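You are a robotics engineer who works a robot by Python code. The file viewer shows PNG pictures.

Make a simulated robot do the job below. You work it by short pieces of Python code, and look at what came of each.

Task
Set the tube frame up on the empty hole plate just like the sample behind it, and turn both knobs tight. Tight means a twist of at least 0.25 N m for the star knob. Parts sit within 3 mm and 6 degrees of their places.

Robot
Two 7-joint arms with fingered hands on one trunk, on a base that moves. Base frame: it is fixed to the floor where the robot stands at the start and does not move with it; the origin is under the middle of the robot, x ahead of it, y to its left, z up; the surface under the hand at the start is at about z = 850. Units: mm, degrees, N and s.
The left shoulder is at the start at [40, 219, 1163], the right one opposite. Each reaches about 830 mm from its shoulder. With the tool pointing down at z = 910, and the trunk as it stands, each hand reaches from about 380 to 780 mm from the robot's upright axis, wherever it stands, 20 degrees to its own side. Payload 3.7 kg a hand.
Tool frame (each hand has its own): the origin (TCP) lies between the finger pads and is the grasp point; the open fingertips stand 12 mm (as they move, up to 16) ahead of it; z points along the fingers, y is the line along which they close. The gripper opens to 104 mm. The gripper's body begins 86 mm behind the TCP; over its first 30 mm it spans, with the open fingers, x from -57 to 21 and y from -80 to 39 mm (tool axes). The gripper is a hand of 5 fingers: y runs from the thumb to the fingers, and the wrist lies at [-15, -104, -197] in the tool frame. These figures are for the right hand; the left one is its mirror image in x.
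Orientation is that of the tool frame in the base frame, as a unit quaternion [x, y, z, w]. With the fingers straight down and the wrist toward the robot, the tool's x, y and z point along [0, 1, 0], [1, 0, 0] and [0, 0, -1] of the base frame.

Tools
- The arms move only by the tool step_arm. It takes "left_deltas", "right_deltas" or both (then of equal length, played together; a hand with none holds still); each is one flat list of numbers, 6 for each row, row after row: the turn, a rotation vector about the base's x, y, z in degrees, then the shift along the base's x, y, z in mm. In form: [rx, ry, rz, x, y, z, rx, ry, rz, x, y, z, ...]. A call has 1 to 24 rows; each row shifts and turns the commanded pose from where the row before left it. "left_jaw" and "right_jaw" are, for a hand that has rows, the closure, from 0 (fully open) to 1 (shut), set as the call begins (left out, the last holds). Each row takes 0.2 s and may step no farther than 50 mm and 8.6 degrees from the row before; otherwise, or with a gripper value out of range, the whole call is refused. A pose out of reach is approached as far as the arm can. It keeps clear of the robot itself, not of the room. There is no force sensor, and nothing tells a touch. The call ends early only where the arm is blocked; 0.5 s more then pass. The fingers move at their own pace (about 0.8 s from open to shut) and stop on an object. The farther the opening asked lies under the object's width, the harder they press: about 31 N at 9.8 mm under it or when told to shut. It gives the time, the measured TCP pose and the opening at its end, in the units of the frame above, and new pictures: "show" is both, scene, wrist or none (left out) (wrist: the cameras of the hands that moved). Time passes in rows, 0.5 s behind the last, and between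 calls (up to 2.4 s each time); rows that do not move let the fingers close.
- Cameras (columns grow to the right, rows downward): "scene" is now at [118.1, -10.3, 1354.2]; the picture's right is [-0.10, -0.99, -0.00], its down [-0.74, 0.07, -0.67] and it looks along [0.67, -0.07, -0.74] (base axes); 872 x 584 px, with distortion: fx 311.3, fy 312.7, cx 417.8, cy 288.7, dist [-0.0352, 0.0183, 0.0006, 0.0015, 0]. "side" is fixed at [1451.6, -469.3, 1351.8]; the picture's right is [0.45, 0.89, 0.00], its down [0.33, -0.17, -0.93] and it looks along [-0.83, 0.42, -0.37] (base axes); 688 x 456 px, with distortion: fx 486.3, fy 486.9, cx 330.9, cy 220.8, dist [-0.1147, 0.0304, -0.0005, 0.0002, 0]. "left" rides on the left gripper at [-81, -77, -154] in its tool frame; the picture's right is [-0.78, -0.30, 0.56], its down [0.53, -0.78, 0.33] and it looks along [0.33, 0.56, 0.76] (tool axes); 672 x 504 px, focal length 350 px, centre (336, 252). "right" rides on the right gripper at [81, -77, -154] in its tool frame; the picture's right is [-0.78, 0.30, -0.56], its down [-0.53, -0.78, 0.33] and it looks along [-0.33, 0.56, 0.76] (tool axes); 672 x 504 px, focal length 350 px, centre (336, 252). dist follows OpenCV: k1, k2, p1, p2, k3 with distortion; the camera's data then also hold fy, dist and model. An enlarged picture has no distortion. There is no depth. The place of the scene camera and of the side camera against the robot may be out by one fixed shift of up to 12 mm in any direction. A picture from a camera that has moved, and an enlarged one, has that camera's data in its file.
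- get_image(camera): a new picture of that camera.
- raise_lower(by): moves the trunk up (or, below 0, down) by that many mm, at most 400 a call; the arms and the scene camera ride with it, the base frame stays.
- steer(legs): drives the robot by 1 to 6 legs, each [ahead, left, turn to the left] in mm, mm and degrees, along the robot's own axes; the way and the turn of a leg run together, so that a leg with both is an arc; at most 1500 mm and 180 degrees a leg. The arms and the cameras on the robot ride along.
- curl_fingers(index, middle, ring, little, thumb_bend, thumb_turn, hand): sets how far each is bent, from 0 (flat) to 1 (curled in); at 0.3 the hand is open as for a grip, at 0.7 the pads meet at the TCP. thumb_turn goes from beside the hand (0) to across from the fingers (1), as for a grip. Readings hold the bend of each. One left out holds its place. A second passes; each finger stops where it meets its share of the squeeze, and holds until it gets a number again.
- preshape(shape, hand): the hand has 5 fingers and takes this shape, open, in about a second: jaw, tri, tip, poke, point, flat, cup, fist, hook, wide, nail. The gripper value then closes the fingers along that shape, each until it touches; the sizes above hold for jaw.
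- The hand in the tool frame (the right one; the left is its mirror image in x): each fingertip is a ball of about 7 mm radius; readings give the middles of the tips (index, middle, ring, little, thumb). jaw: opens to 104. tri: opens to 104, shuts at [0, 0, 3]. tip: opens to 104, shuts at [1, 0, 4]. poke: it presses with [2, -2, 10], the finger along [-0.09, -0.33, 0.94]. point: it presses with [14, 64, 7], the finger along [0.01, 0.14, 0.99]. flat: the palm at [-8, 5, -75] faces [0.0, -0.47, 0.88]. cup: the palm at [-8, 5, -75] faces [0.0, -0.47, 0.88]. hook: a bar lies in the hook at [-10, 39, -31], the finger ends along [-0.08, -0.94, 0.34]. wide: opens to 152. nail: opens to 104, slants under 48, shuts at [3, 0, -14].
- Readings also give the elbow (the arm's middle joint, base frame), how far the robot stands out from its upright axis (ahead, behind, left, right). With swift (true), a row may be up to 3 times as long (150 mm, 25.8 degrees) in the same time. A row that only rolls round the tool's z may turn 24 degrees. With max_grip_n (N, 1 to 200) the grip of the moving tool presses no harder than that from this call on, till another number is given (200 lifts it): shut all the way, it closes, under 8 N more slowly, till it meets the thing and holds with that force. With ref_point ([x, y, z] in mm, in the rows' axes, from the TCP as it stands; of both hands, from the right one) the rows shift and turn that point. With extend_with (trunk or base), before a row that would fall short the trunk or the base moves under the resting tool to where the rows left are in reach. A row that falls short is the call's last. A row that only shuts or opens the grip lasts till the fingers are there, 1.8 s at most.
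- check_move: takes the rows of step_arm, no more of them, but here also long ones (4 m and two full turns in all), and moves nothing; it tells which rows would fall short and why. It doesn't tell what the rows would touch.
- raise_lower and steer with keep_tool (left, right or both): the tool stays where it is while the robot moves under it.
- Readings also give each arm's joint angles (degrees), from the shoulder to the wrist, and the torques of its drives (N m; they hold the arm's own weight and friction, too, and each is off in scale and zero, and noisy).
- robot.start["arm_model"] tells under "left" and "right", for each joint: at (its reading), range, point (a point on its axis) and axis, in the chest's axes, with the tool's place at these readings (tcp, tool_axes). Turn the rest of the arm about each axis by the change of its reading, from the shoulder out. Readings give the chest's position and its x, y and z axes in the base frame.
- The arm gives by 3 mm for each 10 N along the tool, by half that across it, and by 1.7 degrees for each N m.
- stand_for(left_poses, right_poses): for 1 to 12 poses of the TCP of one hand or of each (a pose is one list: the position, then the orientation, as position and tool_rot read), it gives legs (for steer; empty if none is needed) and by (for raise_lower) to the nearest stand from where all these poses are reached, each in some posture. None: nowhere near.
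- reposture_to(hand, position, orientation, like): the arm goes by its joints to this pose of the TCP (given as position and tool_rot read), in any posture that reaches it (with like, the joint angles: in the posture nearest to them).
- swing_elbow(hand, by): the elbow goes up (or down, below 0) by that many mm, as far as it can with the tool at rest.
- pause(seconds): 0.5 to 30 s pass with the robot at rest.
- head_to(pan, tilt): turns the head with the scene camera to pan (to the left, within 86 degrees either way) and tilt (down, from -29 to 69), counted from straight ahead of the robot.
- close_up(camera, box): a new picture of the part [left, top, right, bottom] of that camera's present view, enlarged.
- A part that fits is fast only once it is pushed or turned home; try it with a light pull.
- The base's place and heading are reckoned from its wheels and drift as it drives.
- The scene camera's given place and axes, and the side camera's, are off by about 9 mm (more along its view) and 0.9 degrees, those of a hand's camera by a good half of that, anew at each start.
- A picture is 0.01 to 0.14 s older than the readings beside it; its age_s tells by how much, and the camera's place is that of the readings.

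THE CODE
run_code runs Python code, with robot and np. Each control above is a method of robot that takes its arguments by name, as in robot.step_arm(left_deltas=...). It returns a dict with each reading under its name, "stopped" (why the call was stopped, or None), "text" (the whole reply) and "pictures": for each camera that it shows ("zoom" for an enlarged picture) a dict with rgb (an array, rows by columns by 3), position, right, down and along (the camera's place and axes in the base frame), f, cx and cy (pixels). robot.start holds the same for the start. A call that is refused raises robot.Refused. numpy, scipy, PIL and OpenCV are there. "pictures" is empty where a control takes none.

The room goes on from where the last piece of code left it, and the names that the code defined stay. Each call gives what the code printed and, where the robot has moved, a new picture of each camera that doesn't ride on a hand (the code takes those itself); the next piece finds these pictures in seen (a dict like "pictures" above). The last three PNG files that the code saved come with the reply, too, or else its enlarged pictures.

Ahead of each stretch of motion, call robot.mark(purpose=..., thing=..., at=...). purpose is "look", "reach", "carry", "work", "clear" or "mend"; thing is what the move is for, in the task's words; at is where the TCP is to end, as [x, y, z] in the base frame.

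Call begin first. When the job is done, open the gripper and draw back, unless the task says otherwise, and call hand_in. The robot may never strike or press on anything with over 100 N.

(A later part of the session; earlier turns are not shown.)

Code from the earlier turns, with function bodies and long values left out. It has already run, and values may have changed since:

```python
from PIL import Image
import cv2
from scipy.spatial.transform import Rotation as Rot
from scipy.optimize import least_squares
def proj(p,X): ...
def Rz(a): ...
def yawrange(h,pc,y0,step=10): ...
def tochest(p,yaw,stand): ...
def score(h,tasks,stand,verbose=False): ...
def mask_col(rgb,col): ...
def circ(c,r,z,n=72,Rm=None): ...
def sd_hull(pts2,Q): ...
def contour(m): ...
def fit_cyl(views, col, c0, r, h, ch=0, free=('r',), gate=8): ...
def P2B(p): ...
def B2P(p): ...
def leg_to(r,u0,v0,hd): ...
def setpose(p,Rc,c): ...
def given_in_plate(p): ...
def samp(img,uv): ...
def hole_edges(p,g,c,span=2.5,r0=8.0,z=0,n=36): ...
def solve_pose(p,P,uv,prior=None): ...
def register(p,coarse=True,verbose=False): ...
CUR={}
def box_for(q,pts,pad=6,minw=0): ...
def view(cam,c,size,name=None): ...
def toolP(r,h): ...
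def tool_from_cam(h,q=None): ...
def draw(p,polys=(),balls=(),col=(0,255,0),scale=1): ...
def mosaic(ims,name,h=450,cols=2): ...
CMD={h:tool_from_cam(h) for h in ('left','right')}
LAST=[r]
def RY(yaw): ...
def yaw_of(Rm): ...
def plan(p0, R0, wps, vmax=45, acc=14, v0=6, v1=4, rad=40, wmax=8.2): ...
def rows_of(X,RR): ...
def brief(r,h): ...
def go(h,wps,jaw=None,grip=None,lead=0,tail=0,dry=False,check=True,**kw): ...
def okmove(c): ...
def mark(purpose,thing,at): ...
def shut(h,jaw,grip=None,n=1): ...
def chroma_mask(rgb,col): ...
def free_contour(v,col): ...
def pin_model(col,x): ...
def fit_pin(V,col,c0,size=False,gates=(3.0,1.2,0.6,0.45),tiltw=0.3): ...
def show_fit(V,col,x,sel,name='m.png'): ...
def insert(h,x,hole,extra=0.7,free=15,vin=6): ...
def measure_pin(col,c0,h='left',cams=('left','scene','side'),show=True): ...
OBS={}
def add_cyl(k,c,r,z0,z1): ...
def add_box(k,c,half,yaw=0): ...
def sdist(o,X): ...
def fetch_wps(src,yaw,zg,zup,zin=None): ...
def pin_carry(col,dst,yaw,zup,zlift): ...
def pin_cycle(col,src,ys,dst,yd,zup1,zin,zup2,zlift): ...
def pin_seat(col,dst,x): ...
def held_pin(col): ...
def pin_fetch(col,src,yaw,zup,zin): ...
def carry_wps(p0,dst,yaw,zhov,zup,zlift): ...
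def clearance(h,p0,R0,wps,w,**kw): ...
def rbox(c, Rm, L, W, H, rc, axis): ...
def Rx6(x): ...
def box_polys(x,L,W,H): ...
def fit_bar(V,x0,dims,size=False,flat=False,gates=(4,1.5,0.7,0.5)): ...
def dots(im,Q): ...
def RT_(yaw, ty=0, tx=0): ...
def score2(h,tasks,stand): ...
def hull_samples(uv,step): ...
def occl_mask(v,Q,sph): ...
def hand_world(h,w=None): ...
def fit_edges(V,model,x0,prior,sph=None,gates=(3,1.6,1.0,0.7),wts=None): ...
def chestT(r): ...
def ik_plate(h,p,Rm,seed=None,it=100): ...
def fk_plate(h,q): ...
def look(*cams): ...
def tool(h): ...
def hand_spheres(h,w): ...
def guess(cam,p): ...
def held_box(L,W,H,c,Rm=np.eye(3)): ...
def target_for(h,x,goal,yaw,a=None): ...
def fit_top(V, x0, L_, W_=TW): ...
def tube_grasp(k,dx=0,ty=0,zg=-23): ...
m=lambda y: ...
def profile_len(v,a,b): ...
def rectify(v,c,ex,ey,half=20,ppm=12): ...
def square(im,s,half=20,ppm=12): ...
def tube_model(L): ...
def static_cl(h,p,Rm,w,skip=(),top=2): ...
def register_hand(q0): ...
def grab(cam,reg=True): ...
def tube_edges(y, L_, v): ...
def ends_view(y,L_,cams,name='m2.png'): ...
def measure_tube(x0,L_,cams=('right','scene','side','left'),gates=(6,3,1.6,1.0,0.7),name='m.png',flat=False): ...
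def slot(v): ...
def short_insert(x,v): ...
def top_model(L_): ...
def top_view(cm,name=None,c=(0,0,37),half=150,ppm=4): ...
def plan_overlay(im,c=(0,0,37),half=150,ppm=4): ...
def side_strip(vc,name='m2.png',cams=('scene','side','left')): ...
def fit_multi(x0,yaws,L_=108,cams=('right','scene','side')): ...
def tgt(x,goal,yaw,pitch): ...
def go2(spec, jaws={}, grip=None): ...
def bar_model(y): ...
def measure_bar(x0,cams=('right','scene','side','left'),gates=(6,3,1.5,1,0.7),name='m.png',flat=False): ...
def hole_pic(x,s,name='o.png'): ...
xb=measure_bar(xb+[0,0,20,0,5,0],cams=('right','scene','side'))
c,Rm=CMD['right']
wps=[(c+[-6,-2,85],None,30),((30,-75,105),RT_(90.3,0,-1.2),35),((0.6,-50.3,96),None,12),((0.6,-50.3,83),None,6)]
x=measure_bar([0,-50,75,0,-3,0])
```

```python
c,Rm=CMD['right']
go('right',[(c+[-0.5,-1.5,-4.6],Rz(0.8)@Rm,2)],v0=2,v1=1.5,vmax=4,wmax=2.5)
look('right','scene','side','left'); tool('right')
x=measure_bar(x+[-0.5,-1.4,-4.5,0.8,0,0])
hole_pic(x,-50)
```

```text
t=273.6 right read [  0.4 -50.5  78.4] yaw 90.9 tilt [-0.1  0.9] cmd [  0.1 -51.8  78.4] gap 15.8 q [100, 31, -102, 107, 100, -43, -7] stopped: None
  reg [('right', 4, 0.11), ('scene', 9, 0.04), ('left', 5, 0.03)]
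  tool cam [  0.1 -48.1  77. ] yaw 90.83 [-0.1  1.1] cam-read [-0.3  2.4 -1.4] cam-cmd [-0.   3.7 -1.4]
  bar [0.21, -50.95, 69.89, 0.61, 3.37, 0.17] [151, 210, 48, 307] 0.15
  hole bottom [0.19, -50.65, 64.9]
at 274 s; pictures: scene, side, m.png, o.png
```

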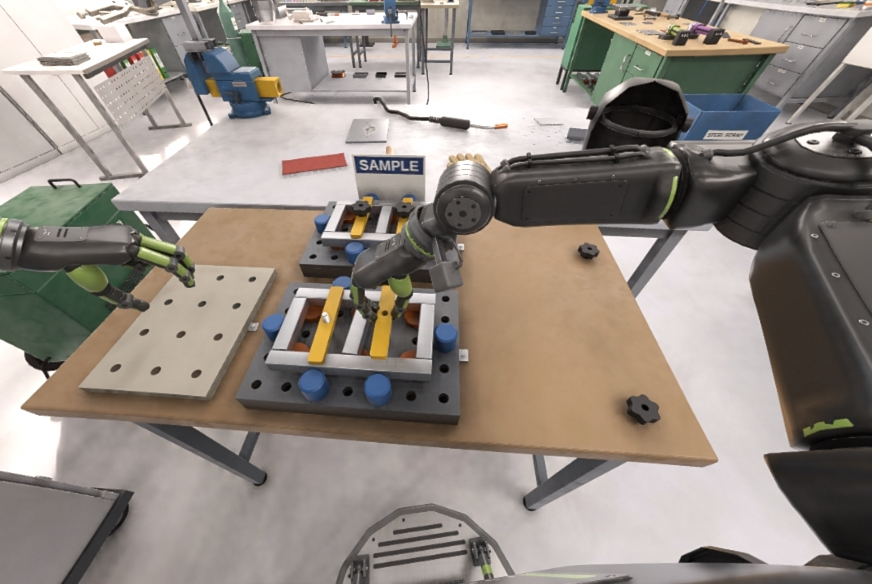

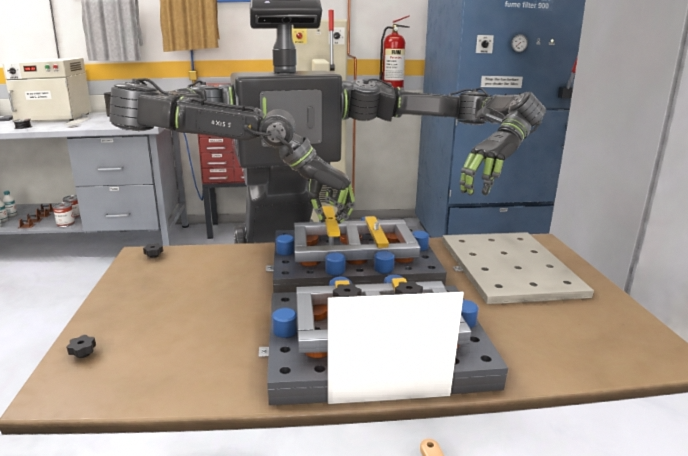

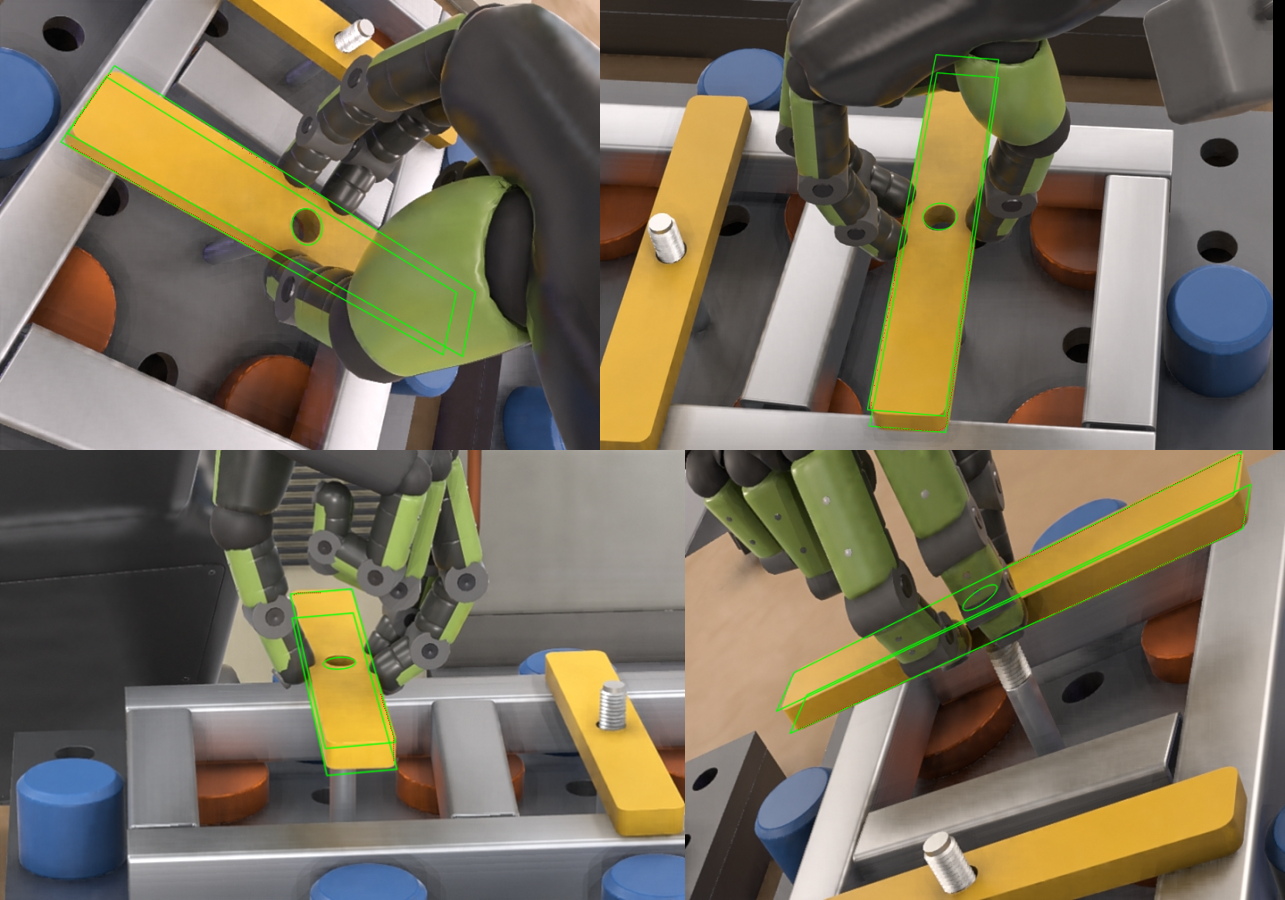

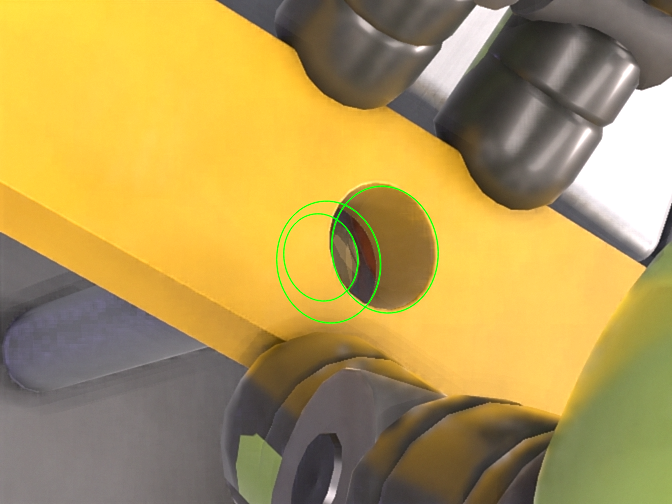

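```python
c,Rm=CMD['right']
go('right',[(c+[-0.1,0.6,-1.0],None,2),(c+[-0.1,0.7,-4.5],None,2)],v0=1.5,v1=1.5,vmax=4,rad=0.3)
look('right','scene','side','left'); tool('right')
x=measure_bar(x+[0,0.5,-3,0,0,0])
hole_pic(x,-50)
```

```text
t=274.5 right read [ -0.9 -50.   74.4] yaw 90.9 tilt [-0.1  0.9] cmd [ -0.  -51.1  73.9] gap 15.8 q [100, 31, -102, 107, 100, -43, -7] stopped: None
  reg [('right', 3, 0.09), ('scene', 9, 0.04), ('left', 6, 0.02)]
  tool cam [  0.1 -47.8  73.4] yaw 90.84 [-0.1  1.1] cam-read [ 0.9  2.2 -1. ] cam-cmd [ 0.1  3.3 -0.5]
  bar [0.22, -50.46, 65.93, 0.71, 3.47, 0.12] [164, 202, 47, 308] 0.15
  hole bottom [0.21, -50.15, 60.93]
at 275 s; pictures: scene, side, m.png, o.png
```

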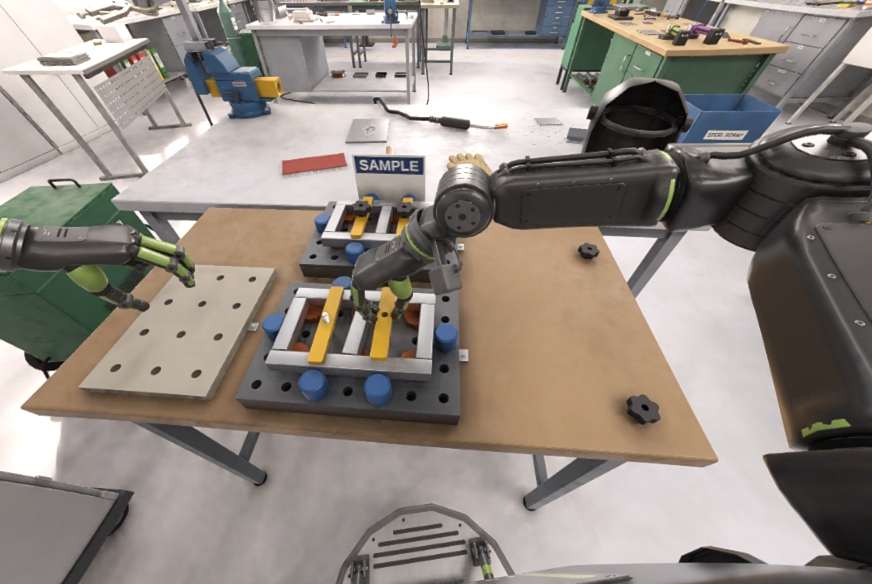

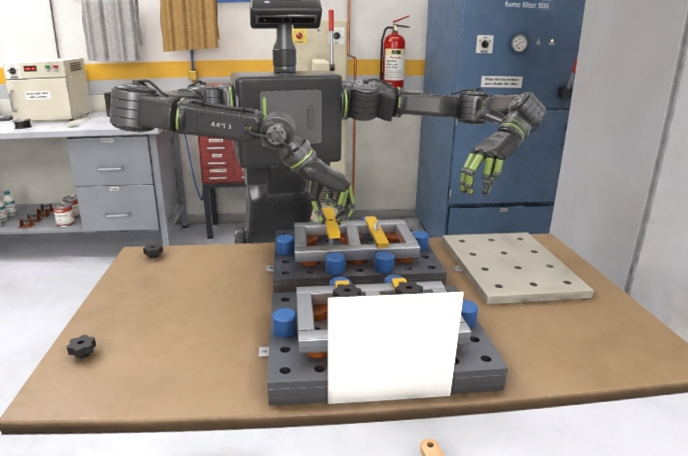

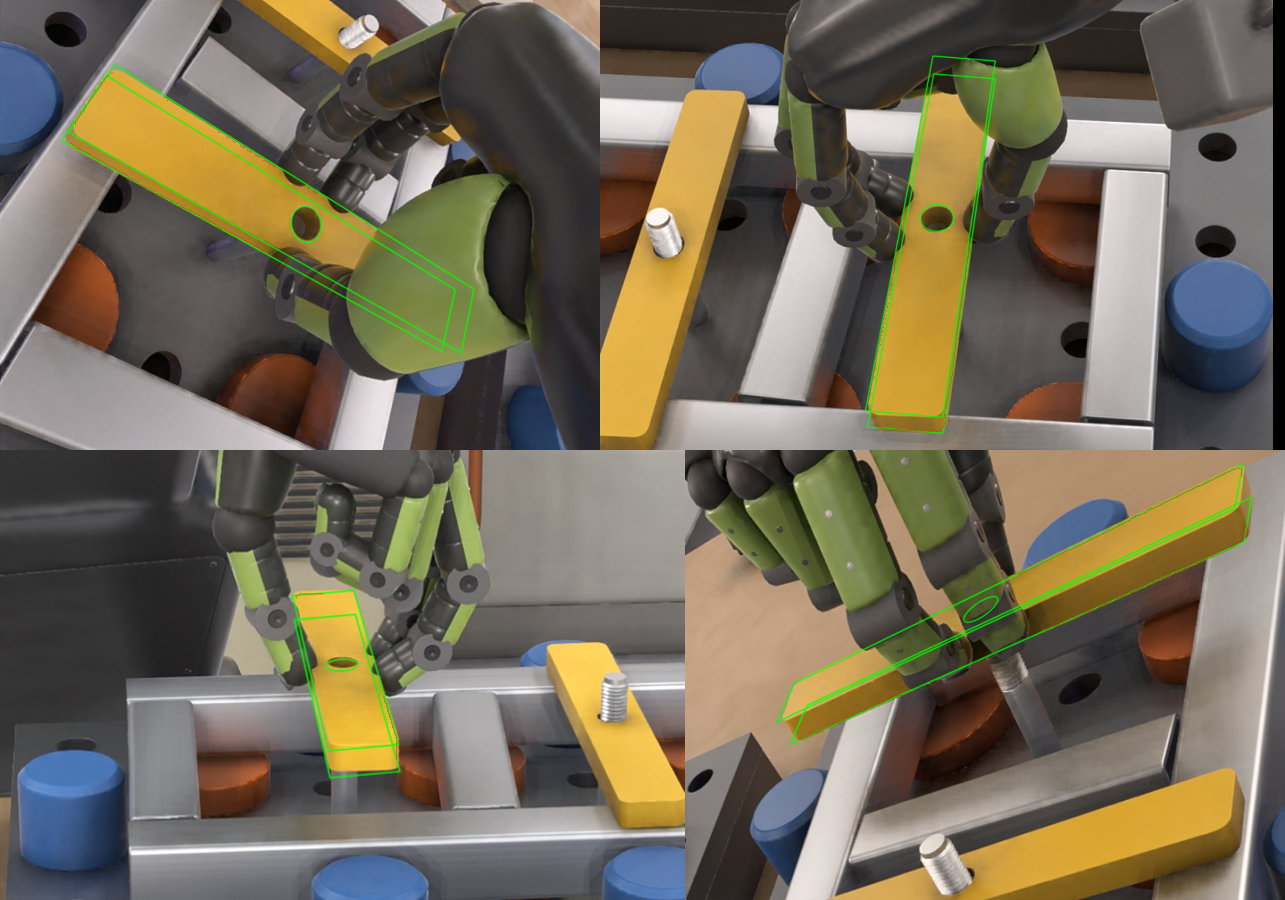

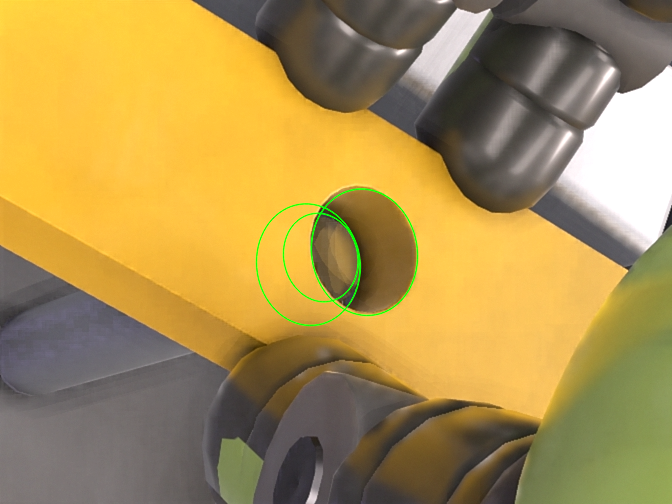

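```python
c,Rm=CMD['right']
go('right',[(c+[-0.1,0.3,-24.0],None,5)],v0=2.5,v1=2,vmax=5,acc=3)
look('right','scene','side','left'); tool('right')
x=measure_bar([0,-50,42.5,0.5,2,0])
```

```text
t=276.2 right read [  0.4 -49.6  49.3] yaw 90.9 tilt [-0.1  0.9] cmd [ -0.1 -50.8  49.9] gap 17.1 q [97, 30, -104, 107, 97, -40, -7] stopped: None
  reg [('right', 3, 0.02), ('scene', 9, 0.04), ('left', 6, 0.05)]
  tool cam [  0.6 -47.5  49.1] yaw 90.83 [-0.1  1. ] cam-read [ 0.2  2.1 -0.2] cam-cmd [ 0.7  3.3 -0.8]
  bar [0.8, -50.17, 41.81, -0.41, 3.73, 0.26] [179, 132, 44, 294] 0.14
at 276 s; pictures: scene, side, m.png
```

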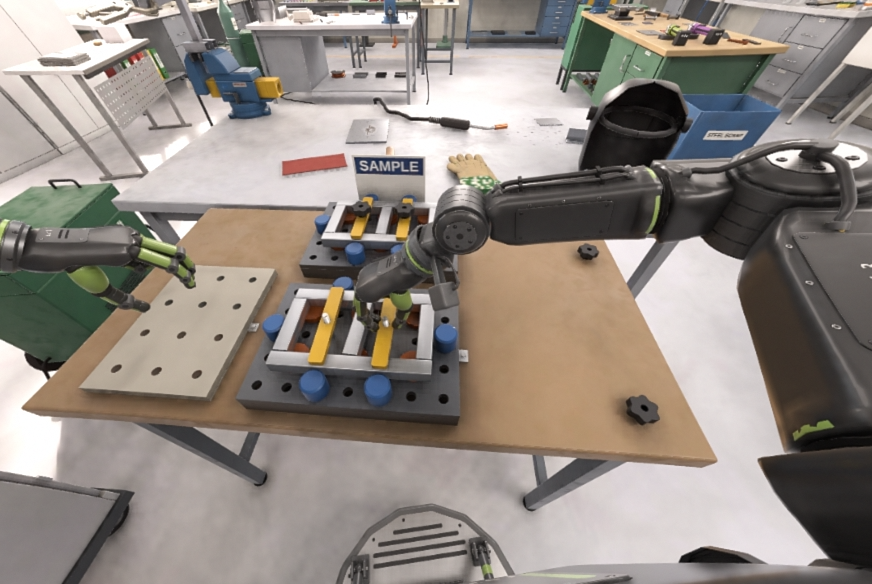

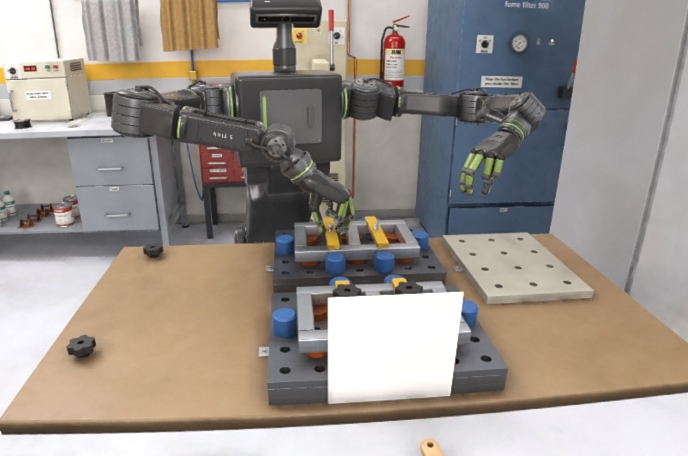

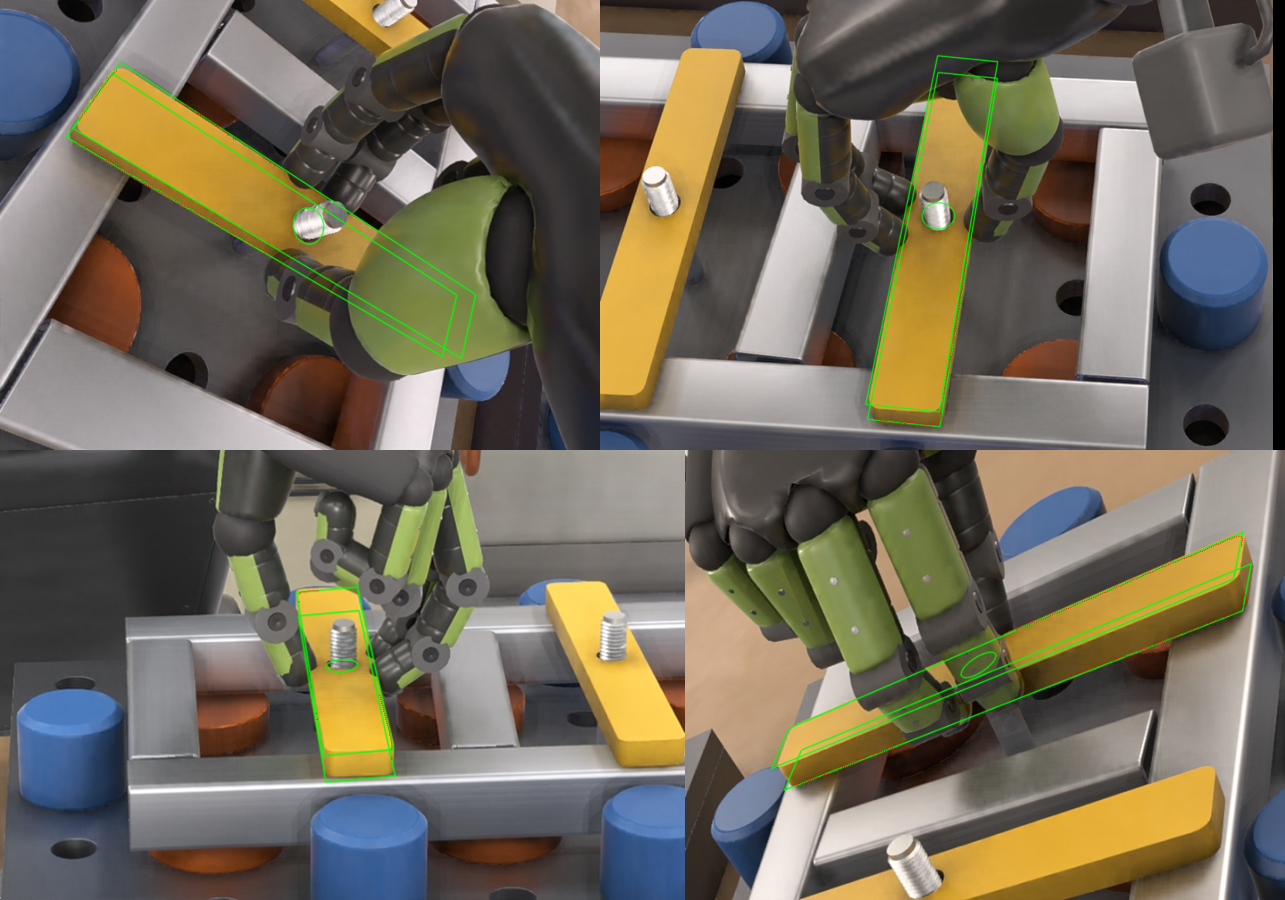

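```python
OBS['barR']=('b',np.array([0.3,-50.2,42.]),np.array([77,12,5.]),0); OBS.pop('barF',None)
ims=[]
def bright(im,g=0.55): return (255*(np.asarray(im).astype(float)/255)**g).astype(np.uint8)
for c,cen in (('scene',(-86.4,-465.3,-25)),('side',(-86.4,-465.3,-25)),('scene',(294,-490.2,-25)),('side',(294,-490.2,-25))):
    v=view(c,cen,90); im=bright(v['rgb']); Hh,W=im.shape[:2]; uv=proj(v,np.array([cen]))[0]; s=int(45*v['f']/np.linalg.norm(np.array(cen)-v['position']))
    im=im[max(0,int(uv[1])-s):int(uv[1])+s,max(0,int(uv[0])-s):int(uv[0])+s]; ims.append(cv2.resize(im,(500,500),interpolation=cv2.INTER_CUBIC))
mosaic(ims,'n.png')
v=view('side',(305,0,60),180); Image.fromarray(bright(v['rgb'])).save('o.png')
```

```text
at 276 s; pictures: n.png, o.png
```

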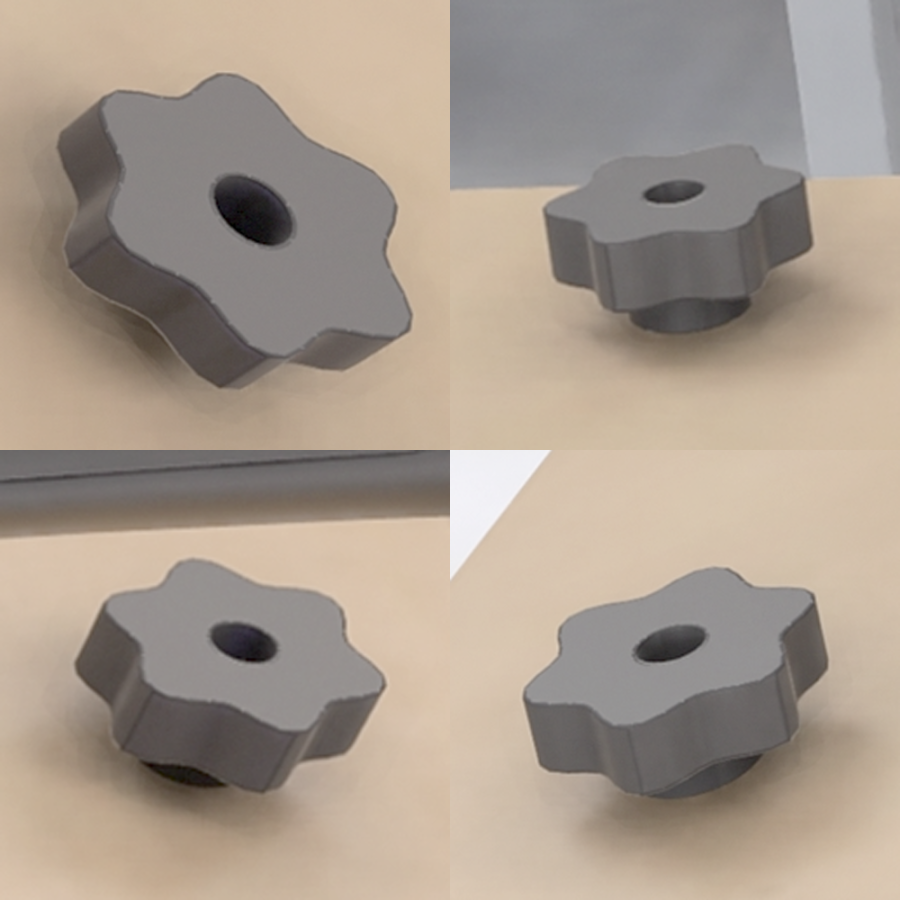

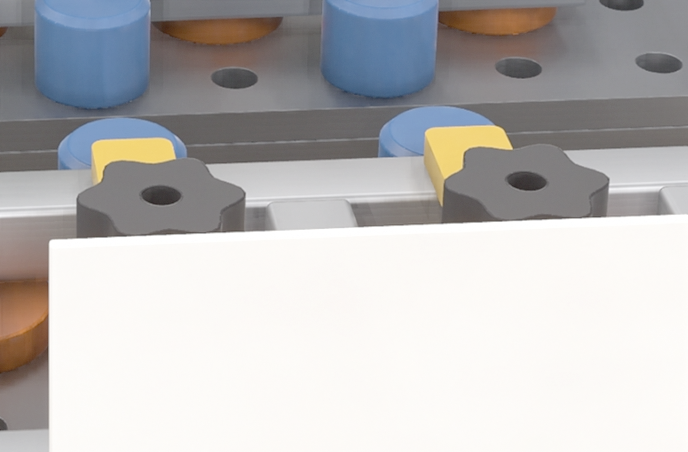

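```python
KP=dict(R0=22.6,A=2.2,T=14.5,H=24.5,rh=12,rb=6.2)
def star(y,z,kp=KP,n=96):
    # y=[u,v,z_top,phase,roll,pitch]; z: depth below the top
    t=np.linspace(0,2*np.pi,n,endpoint=False); r=kp['R0']+kp['A']*np.cos(6*(t-np.radians(y[3])))
    Rm=Rot.from_euler('xy',y[4:6],degrees=True).as_matrix()
    return np.array(y[:3])+np.c_[r*np.cos(t),r*np.sin(t),np.full(n,-z)]@Rm.T
def kcirc(y,r,z,n=48):
    t=np.linspace(0,2*np.pi,n,endpoint=False); Rm=Rot.from_euler('xy',y[4:6],degrees=True).as_matrix()
    return np.array(y[:3])+np.c_[r*np.cos(t),r*np.sin(t),np.full(n,-z)]@Rm.T
def kpolys(y,kp=KP): return [star(y,0,kp),star(y,kp['T'],kp),kcirc(y,kp['rb'],0),kcirc(y,kp['rh'],kp['H'])]
ims=[]
for c,cen in (('scene',(-86.4,-465.3,-17.5)),('side',(-86.4,-465.3,-17.5)),('scene',(294,-490.2,-17.5)),('side',(294,-490.2,-17.5))):
    v=view(c,cen,90); im=bright(rectify(v,cen,(0,-1,0),(1,0,0),half=32,ppm=7)).copy()
    for r in (6,20,25): cv2.circle(im,(224,224),r*7,(0,255,0),1,cv2.LINE_AA)
    ims.append(im)
mosaic(ims,'n.png')
```

```text
at 276 s; pictures: n.png
```

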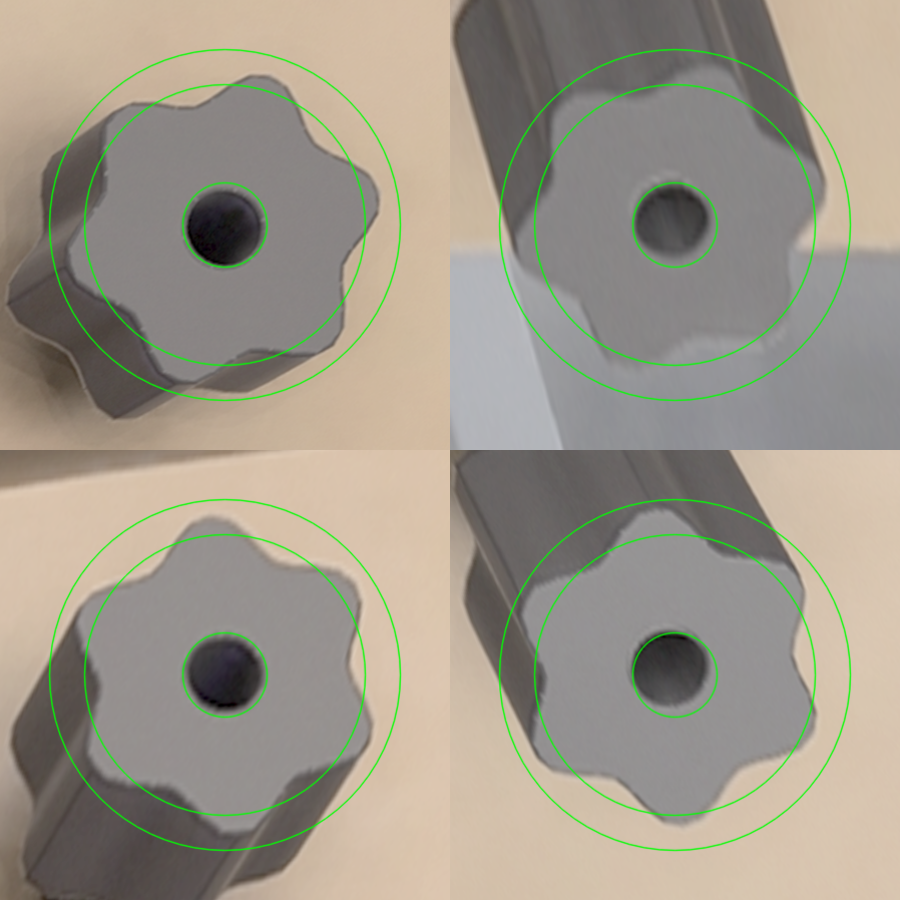

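```python
KP=dict(R0=20.05,A=2.45,T=12.5,H=24.3,rh=10.5,rb=5.4)
def kcurves(y,kp): return [star(y,0,kp,120),kcirc(y,kp['rb'],0,36),star(y,kp['T'],kp,120),kcirc(y,kp['rh'],kp['H'],48)]
def kinside(y,kp,X):
    Rm=Rot.from_euler('xy',y[4:6],degrees=True).as_matrix(); L=(X-np.array(y[:3]))@Rm; r=np.hypot(L[...,0],L[...,1]); t=np.arctan2(L[...,1],L[...,0]); d=-L[...,2]
    return ((d>0.05)&(d<kp['T']-0.05)&(r<kp['R0']+kp['A']*np.cos(6*(t-np.radians(y[3])))-0.05))|((d>=kp['T']-0.05)&(d<kp['H']-0.05)&(r<kp['rh']-0.05))
def kstar_fixed(y,kp):
    # points that ride with the knob (so that a change of phase moves them)
    out=[]; Rm=Rot.from_euler('xy',y[4:6],degrees=True).as_matrix()
    t=np.linspace(0,2*np.pi,120,endpoint=False); r=kp['R0']+kp['A']*np.cos(6*t); tt=t+np.radians(y[3])
    for z in (0,kp['T']): out.append(np.array(y[:3])+np.c_[r*np.cos(tt),r*np.sin(tt),np.full(120,-z)]@Rm.T)
    return [out[0],kcirc(y,kp['rb'],0,36),out[1],kcirc(y,kp['rh'],kp['H'],48)]
def fit_knob(V,y0,sph=None,prior=(0,0,0,0,0.03,0.03),gates=(3,2,1.2,0.8),free=(),kp0=None,thr=0.05):
    kp0=dict(kp0 or KP); y0=np.array(y0,float); z=np.r_[y0,[kp0[k] for k in free]]
    def unpack(z): kp=dict(kp0); kp.update(zip(free,z[6:])); return z[:6],kp
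    F=[cv2.GaussianBlur(np.sqrt(np.asarray(v['rgb']).astype(np.float32)+2),(0,0),1.2) for v in V]
    sc=[np.linalg.norm(y0[:3]-v['position'])/v['f'] for v in V]
    for g in gates:
        y,kp=unpack(z); Cs=kstar_fixed(y,kp); P=np.vstack(Cs); Tn=np.vstack([np.roll(c,-1,0)-np.roll(c,1,0) for c in Cs]); sel=[]
        for v,f,s in zip(V,F,sc):
            d=v['position']-P; d/=np.linalg.norm(d,axis=1)[:,None]
            hid=kinside(y,kp,P[:,None]+d[:,None]*np.r_[0.4,np.arange(1,60,1.)][None,:,None]).any(1)
            Q=proj(v,P); T2=proj(v,P+0.01*Tn)-Q; N=np.c_[T2[:,1],-T2[:,0]]; N/=np.linalg.norm(N,axis=1)[:,None]+1e-12; Hh,W=f.shape[:2]; m=g/s+4
            k=(Q[:,0]>m)&(Q[:,1]>m)&(Q[:,0]<W-m-1)&(Q[:,1]<Hh-m-1)&~hid
            if sph is not None:
                C=sph[:,:3]-v['position']; dd=-d; t=dd@C.T; dist=np.sqrt(np.maximum((C**2).sum(1)[None]-t**2,0))
                k&=~((dist<sph[:,3][None]+1.0)&(t>0)&(t<np.linalg.norm(P-v['position'],axis=1)[:,None]+sph[:,3][None]+4)).any(1)
            i=np.where(k)[0]
            if not len(i): sel.append((i,Q[i],N[i])); continue
            t=np.arange(-max(g/s,2)-1,max(g/s,2)+1.01,0.25); U=Q[i][:,None]+t[None,:,None]*N[i][:,None]
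            I=np.stack([samp(f[...,c],U) for c in range(3)],-1); G=np.linalg.norm(np.gradient(I,axis=1)*4,axis=-1)/1.73
            j=G[:,4:-4].argmax(1)+4; ok=(j>4)&(j<len(t)-5)&(G[np.arange(len(i)),j]>thr)
            sel.append((i[ok],(Q[i]+t[j][:,None]*N[i])[ok],N[i][ok]))
        def fun(z):
            y,kp=unpack(z); P=np.vstack(kstar_fixed(y,kp))
            return np.concatenate([((proj(v,P[i])-Q)*N).sum(1)*s for v,(i,Q,N),s in zip(V,sel,sc) if len(i)]+[(y-y0)*np.array(prior)])
        s_=least_squares(fun,z,loss='cauchy',f_scale=0.25); z=s_.x
    y,kp=unpack(z); return y,kp,sel,round(float(np.median(abs(s_.fun[:-6]))),2)
def crop_on(v,im,cen,half=40,px=450):
    uv=proj(v,np.array([cen],float))[0]; s=half*v['f']/np.linalg.norm(np.array(cen)-v['position']); k=px/(2*s)
    return cv2.warpAffine(im,np.array([[k,0,px/2-k*uv[0]],[0,k,px/2-k*uv[1]]]),(px,px),flags=cv2.INTER_CUBIC)
def measure_knob(y0,cams=('right','scene','side','left'),hand=True,name='m.png',**kw):
    V=[]
    for c in cams:
        if CUR[c].get('rms',0)>=1: continue
        try: V.append(view(c,np.array(y0[:3])-[0,0,10],95))
        except Exception as e: print('  no view',c)
    y,kp,sel,med=fit_knob(V,y0,hand_world('right') if hand else None,**kw)
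    print('  knob',y.round(2).tolist(),[len(s[0]) for s in sel],med,'bore bottom',kcirc(y,0,kp['H'])[0].round(2).tolist(),{k:round(float(kp[k]),2) for k in kw.get('free',())})
    if name: mosaic([crop_on(v,dots(draw({**v,'rgb':bright(v['rgb'],0.6)},kpolys(y,kp)),s[1]),y[:3]-[0,0,10]) for v,s in zip(V,sel)],name)
    return y
kN=measure_knob([-86.4,-465.3,-17.5,43,0,0],cams=('scene','side'),hand=False,free=('R0','A','T','H','rh','rb'),prior=(0,0,0,0,5,5),name='m.png')
kF=measure_knob([294,-490.2,-17.5,4.5,0,0],cams=('scene','side'),hand=False,free=('R0','A','T','H','rh','rb'),prior=(0,0,0,0,5,5),name='n.png')
```

```text
knob [-86.63, -465.41, -17.9, 43.16, 0.01, -0.01] [209, 239] 0.15 bore bottom [-86.63, -465.41, -42.17] {'R0': 20.27, 'A': 2.38, 'T': 13.86, 'H': 24.27, 'rh': 10.45, 'rb': 5.31}
  knob [294.47, -489.83, -17.73, 5.39, -0.0, 0.01] [224, 232] 0.2 bore bottom [294.46, -489.83, -41.52] {'R0': 20.2, 'A': 2.3, 'T': 14.29, 'H': 23.79, 'rh': 10.91, 'rb': 5.28}
at 276 s; pictures: m.png, n.png
```

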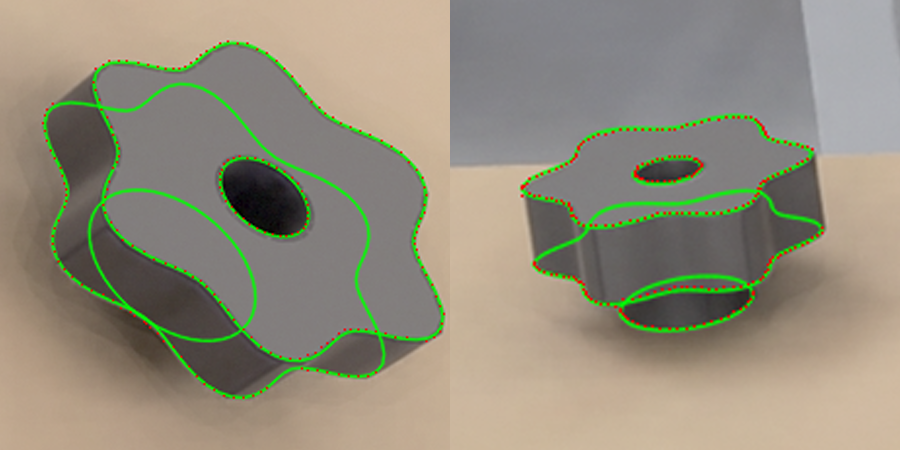

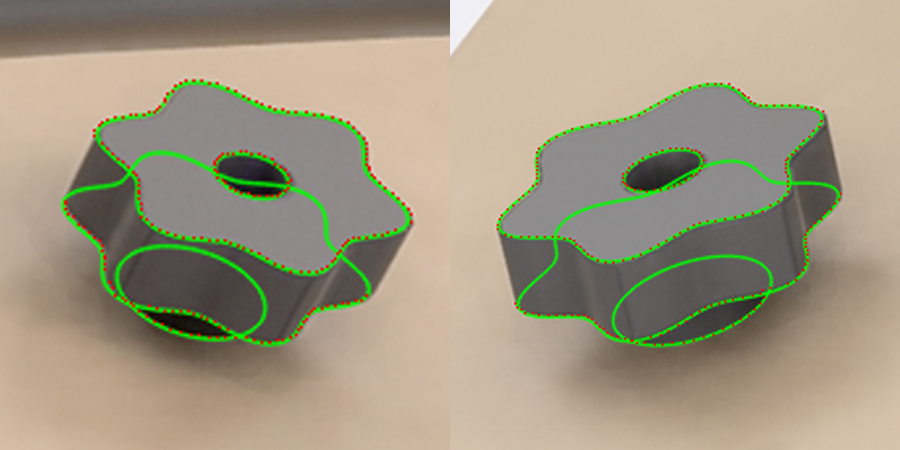

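```python
KP=dict(R0=20.25,A=2.3,T=14.0,H=24.0,rh=10.6,rb=5.3)
print([l for l in LAST[0]['text'].split('\n') if 'allow' in l])
c,Rm=CMD['right']; Rk=RY(73.2); pk=np.array([-86.6,-465.4,-22.3])+Rk@[0,1.0,0]
print(static_cl('right',c+[0,1,0],Rm,23,skip=('barR',),top=3))
wps=[(c+[0,0,50],None,22),((-20,-300,80),RY(82)),(pk+[0,0,60],Rk,35),(pk+[0,0,22],Rk,14)]
print(clearance('right',c,Rm,wps,23,skip=('barR',),top=5))
go('right',wps,dry=True)
def long_check(h,poses):
    X=np.array([CMD[h][0]]+[p for p,_ in poses],float); RR=Rot.from_matrix(np.array([CMD[h][1]]+[r for _,r in poses]))
    return robot.check_move(**{h+'_deltas':rows_of(X,RR).ravel().round(4).tolist()})['text'].split('right fingertips')[0]
for s in (50,-50):
    print(s,long_check('right',[((0,s,84),RY(y)) for y in (90,120,135,150,165,180,195)]))
    print(s,long_check('right',[((0,s,70),RY(y)) for y in (90,60,30,0,-15,-30,-45,-60,-75,-90)]))
```

```text
["right joints allow a turn about the tool's z of: [170.0, -160.0]"]
[(7.4, 'mid short'), (10.2, 'studR'), (23.1, 'right short')]
[(5.4, 'knobN', [-85.0, -464.0, -0.0]), (7.9, 'mid short', [1.0, -51.0, 50.0]), (10.9, 'studR', [1.0, -51.0, 50.0]), (22.2, 'right short', [1.0, -51.0, 50.0]), (29.9, 'table', [-85.0, -464.0, -0.0])]
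17 rows every row is in reach
right fingertips at the last pose, as now bent (base frame): [[348.0, -352.0, 888.0], [361.0, -363.0, 888.0], [362.0, -388.0, 957.0], [370.0, -397.0, 963.0], [333.0, -383.0, 889.0]]
50 right hand would fall short: row 7 (row 7: joint 2 at its end (1 is at the shoulder); short by 1.0 mm and 11.0 degrees; no clear posture reaches the last pose from here; it does with the base 100.0 mm ahead and 0.0 to the left; it does with the tool turned by [9.0, -12.0, 0.0] degrees about the base axes; with extend_with the robot looks for a place from which the rows are in reach)

50 right hand would fall short: row 9, 10 (row 9: joint 2, 6 at its end (1 is at the shoulder); short by 2.0 mm and 16.0 degrees; no clear posture reaches the last pose from here; it does with the base 71.0 mm ahead and 71.0 to the left; it does with the tool turned by [14.0, -6.0, 0.0] degrees about the base axes; with extend_with the robot looks for a place from which the rows are in reach)

-50 every row is in reach

-50 every row is in reach
at 276 s; pictures: scene, side
```

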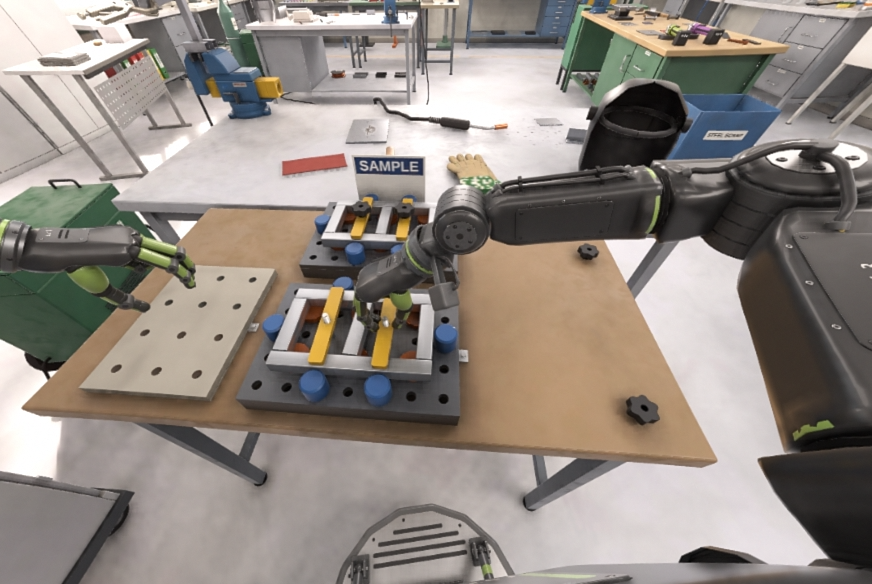

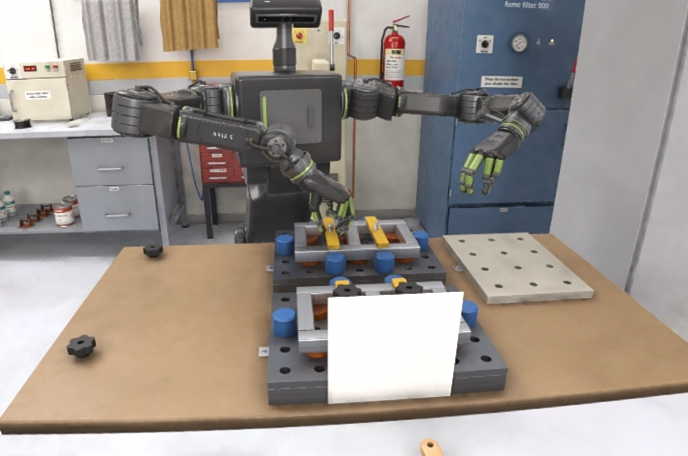

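```python
mark('clear','second clamp bar',(0,-50,100))
shut('right',0.69)
mark('reach','star knob',pk)
wps=[(c+[0,0,50],None,22),((-20,-300,85),RY(82)),(pk+[0,0,72],Rk,35),(pk+[0,0,48],Rk,20)]
go('right',wps,v1=8)
look('right','scene','side','left'); tool('right')
xr=measure_bar([0,-50,42,0,3,0],cams=('scene','side','left'),name='n.png')
kN=measure_knob(kN,cams=('right','scene','side'),prior=(0,0,0,0,5,5))
```

```text
t=277.5 right read [  0.4 -49.5  49.3] yaw 90.9 tilt [0.  0.9] cmd [ -0.1 -50.8  49.9] gap 31.5 q [97, 30, -104, 107, 97, -40, -7] stopped: None
  tips [[7.7, 23.2, 4.1], [-8.9, 23.2, 4.1], [-24.9, -5.6, -58.1], [-36.9, -7.0, -63.0], [-0.7, -23.1, 3.4]]
t=281.7 right read [ -87.6 -463.7   26.3] yaw 73.2 tilt [ 0.1 -0.2] cmd [ -86.3 -464.4   25.7] gap 31.4 q [105, 115, -111, 126, 110, -65, -57] stopped: None
  reg [('right', 0, 9), ('scene', 14, 0.06), ('left', 6, 0.07)]
  tool cam [ -87.6 -463.7   26.3] yaw 73.25 [ 0.1 -0.2] cam-read [-0.  0.  0.] cam-cmd [-1.3  0.7  0.6]
  bar [0.62, -50.5, 41.37, 0.1, 3.44, -0.16] [213, 88, 402] 0.18
  knob [-86.56, -465.3, -17.87, 42.99, 0.14, -0.22] [186, 241] 0.18 bore bottom [-86.47, -465.24, -41.86] {}
at 282 s; pictures: scene, side, n.png, m.png
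```

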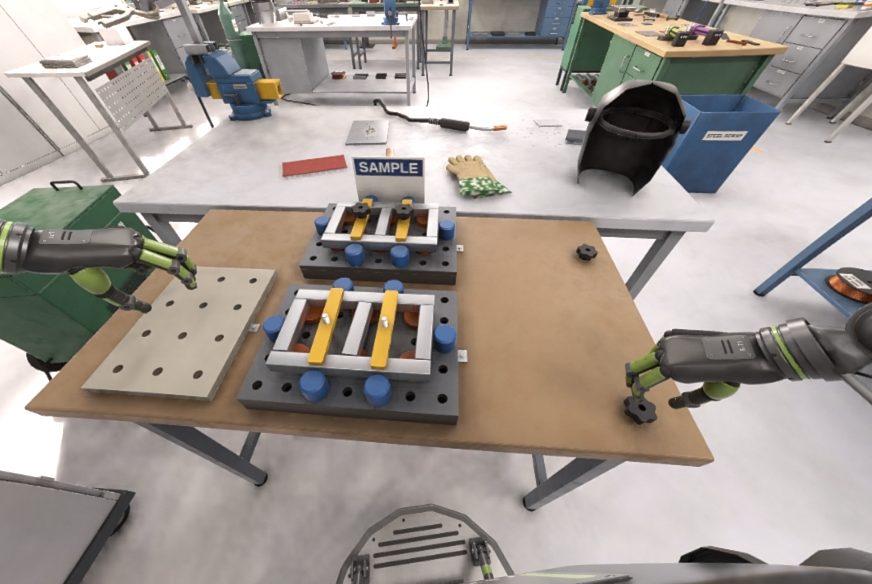

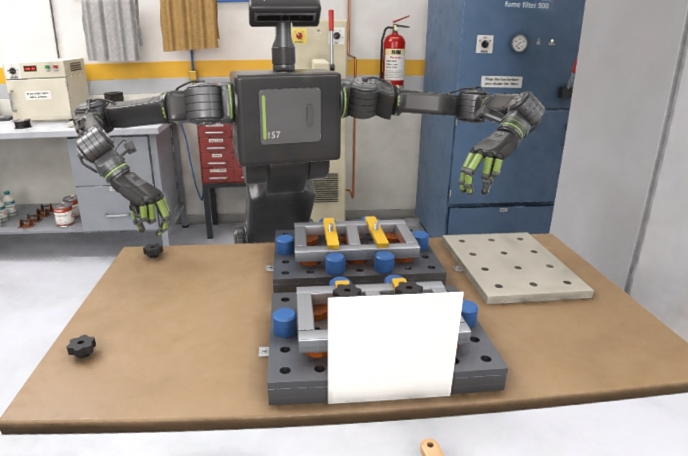

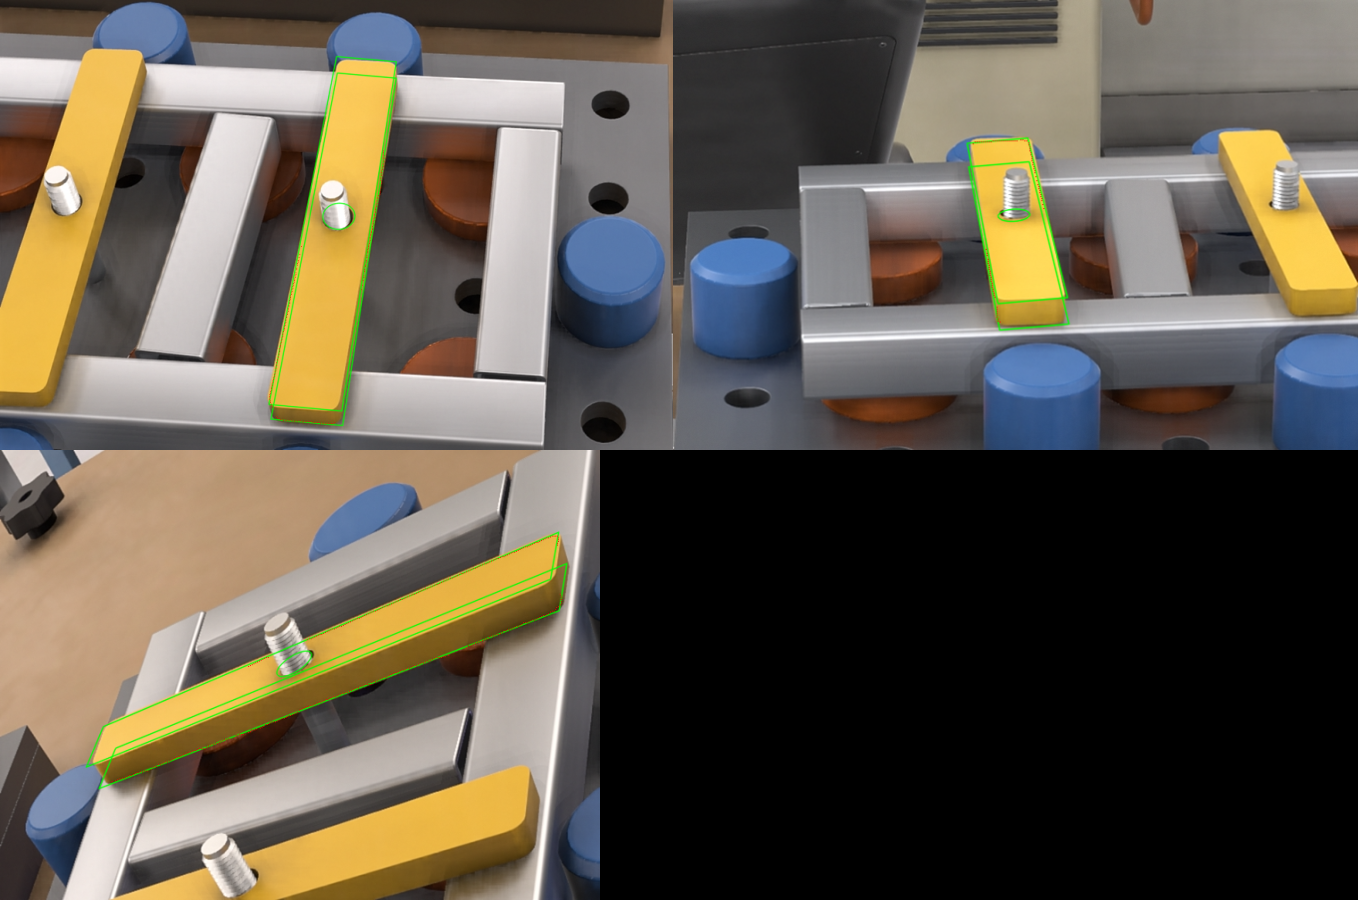

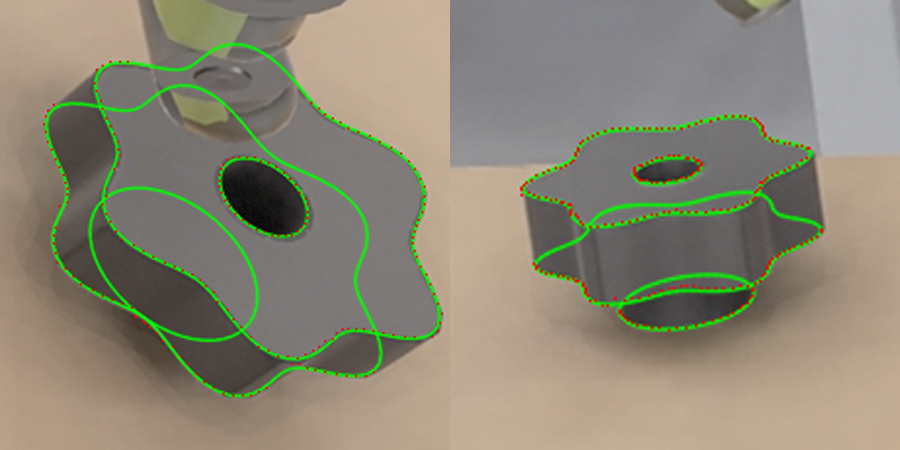

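```python
v=view('right',kN[:3]-[0,0,10],95)
y,kp,sel,med=fit_knob([v],kN,hand_world('right'),prior=(0,0,5,0,5,5),gates=(4,3,2,1.2,0.8))
print(y.round(2),med,len(sel[0][0]))
ims=[crop_on(v,dots(draw({**v,'rgb':bright(v['rgb'],0.6)},kpolys(y)),sel[0][1]),y[:3]-[0,0,10])]
pr,Rr=toolP(LAST[0],'right'); T=np.array(LAST[0]['right_fingertips'])
for c_ in ('scene','side'):
    v=view(c_,pr,100); ims.append(crop_on(v,draw({**v,'rgb':bright(v['rgb'],0.6)},[],[(pr+Rr@T[i],7) for i in (0,1,4)]),pr))
mosaic(ims,'m.png',cols=3)
```

```text
[ -87.4 -467.5  -16.5   43.5    0.1   -0.2] 0.09 184
at 282 s; pictures: m.png
```

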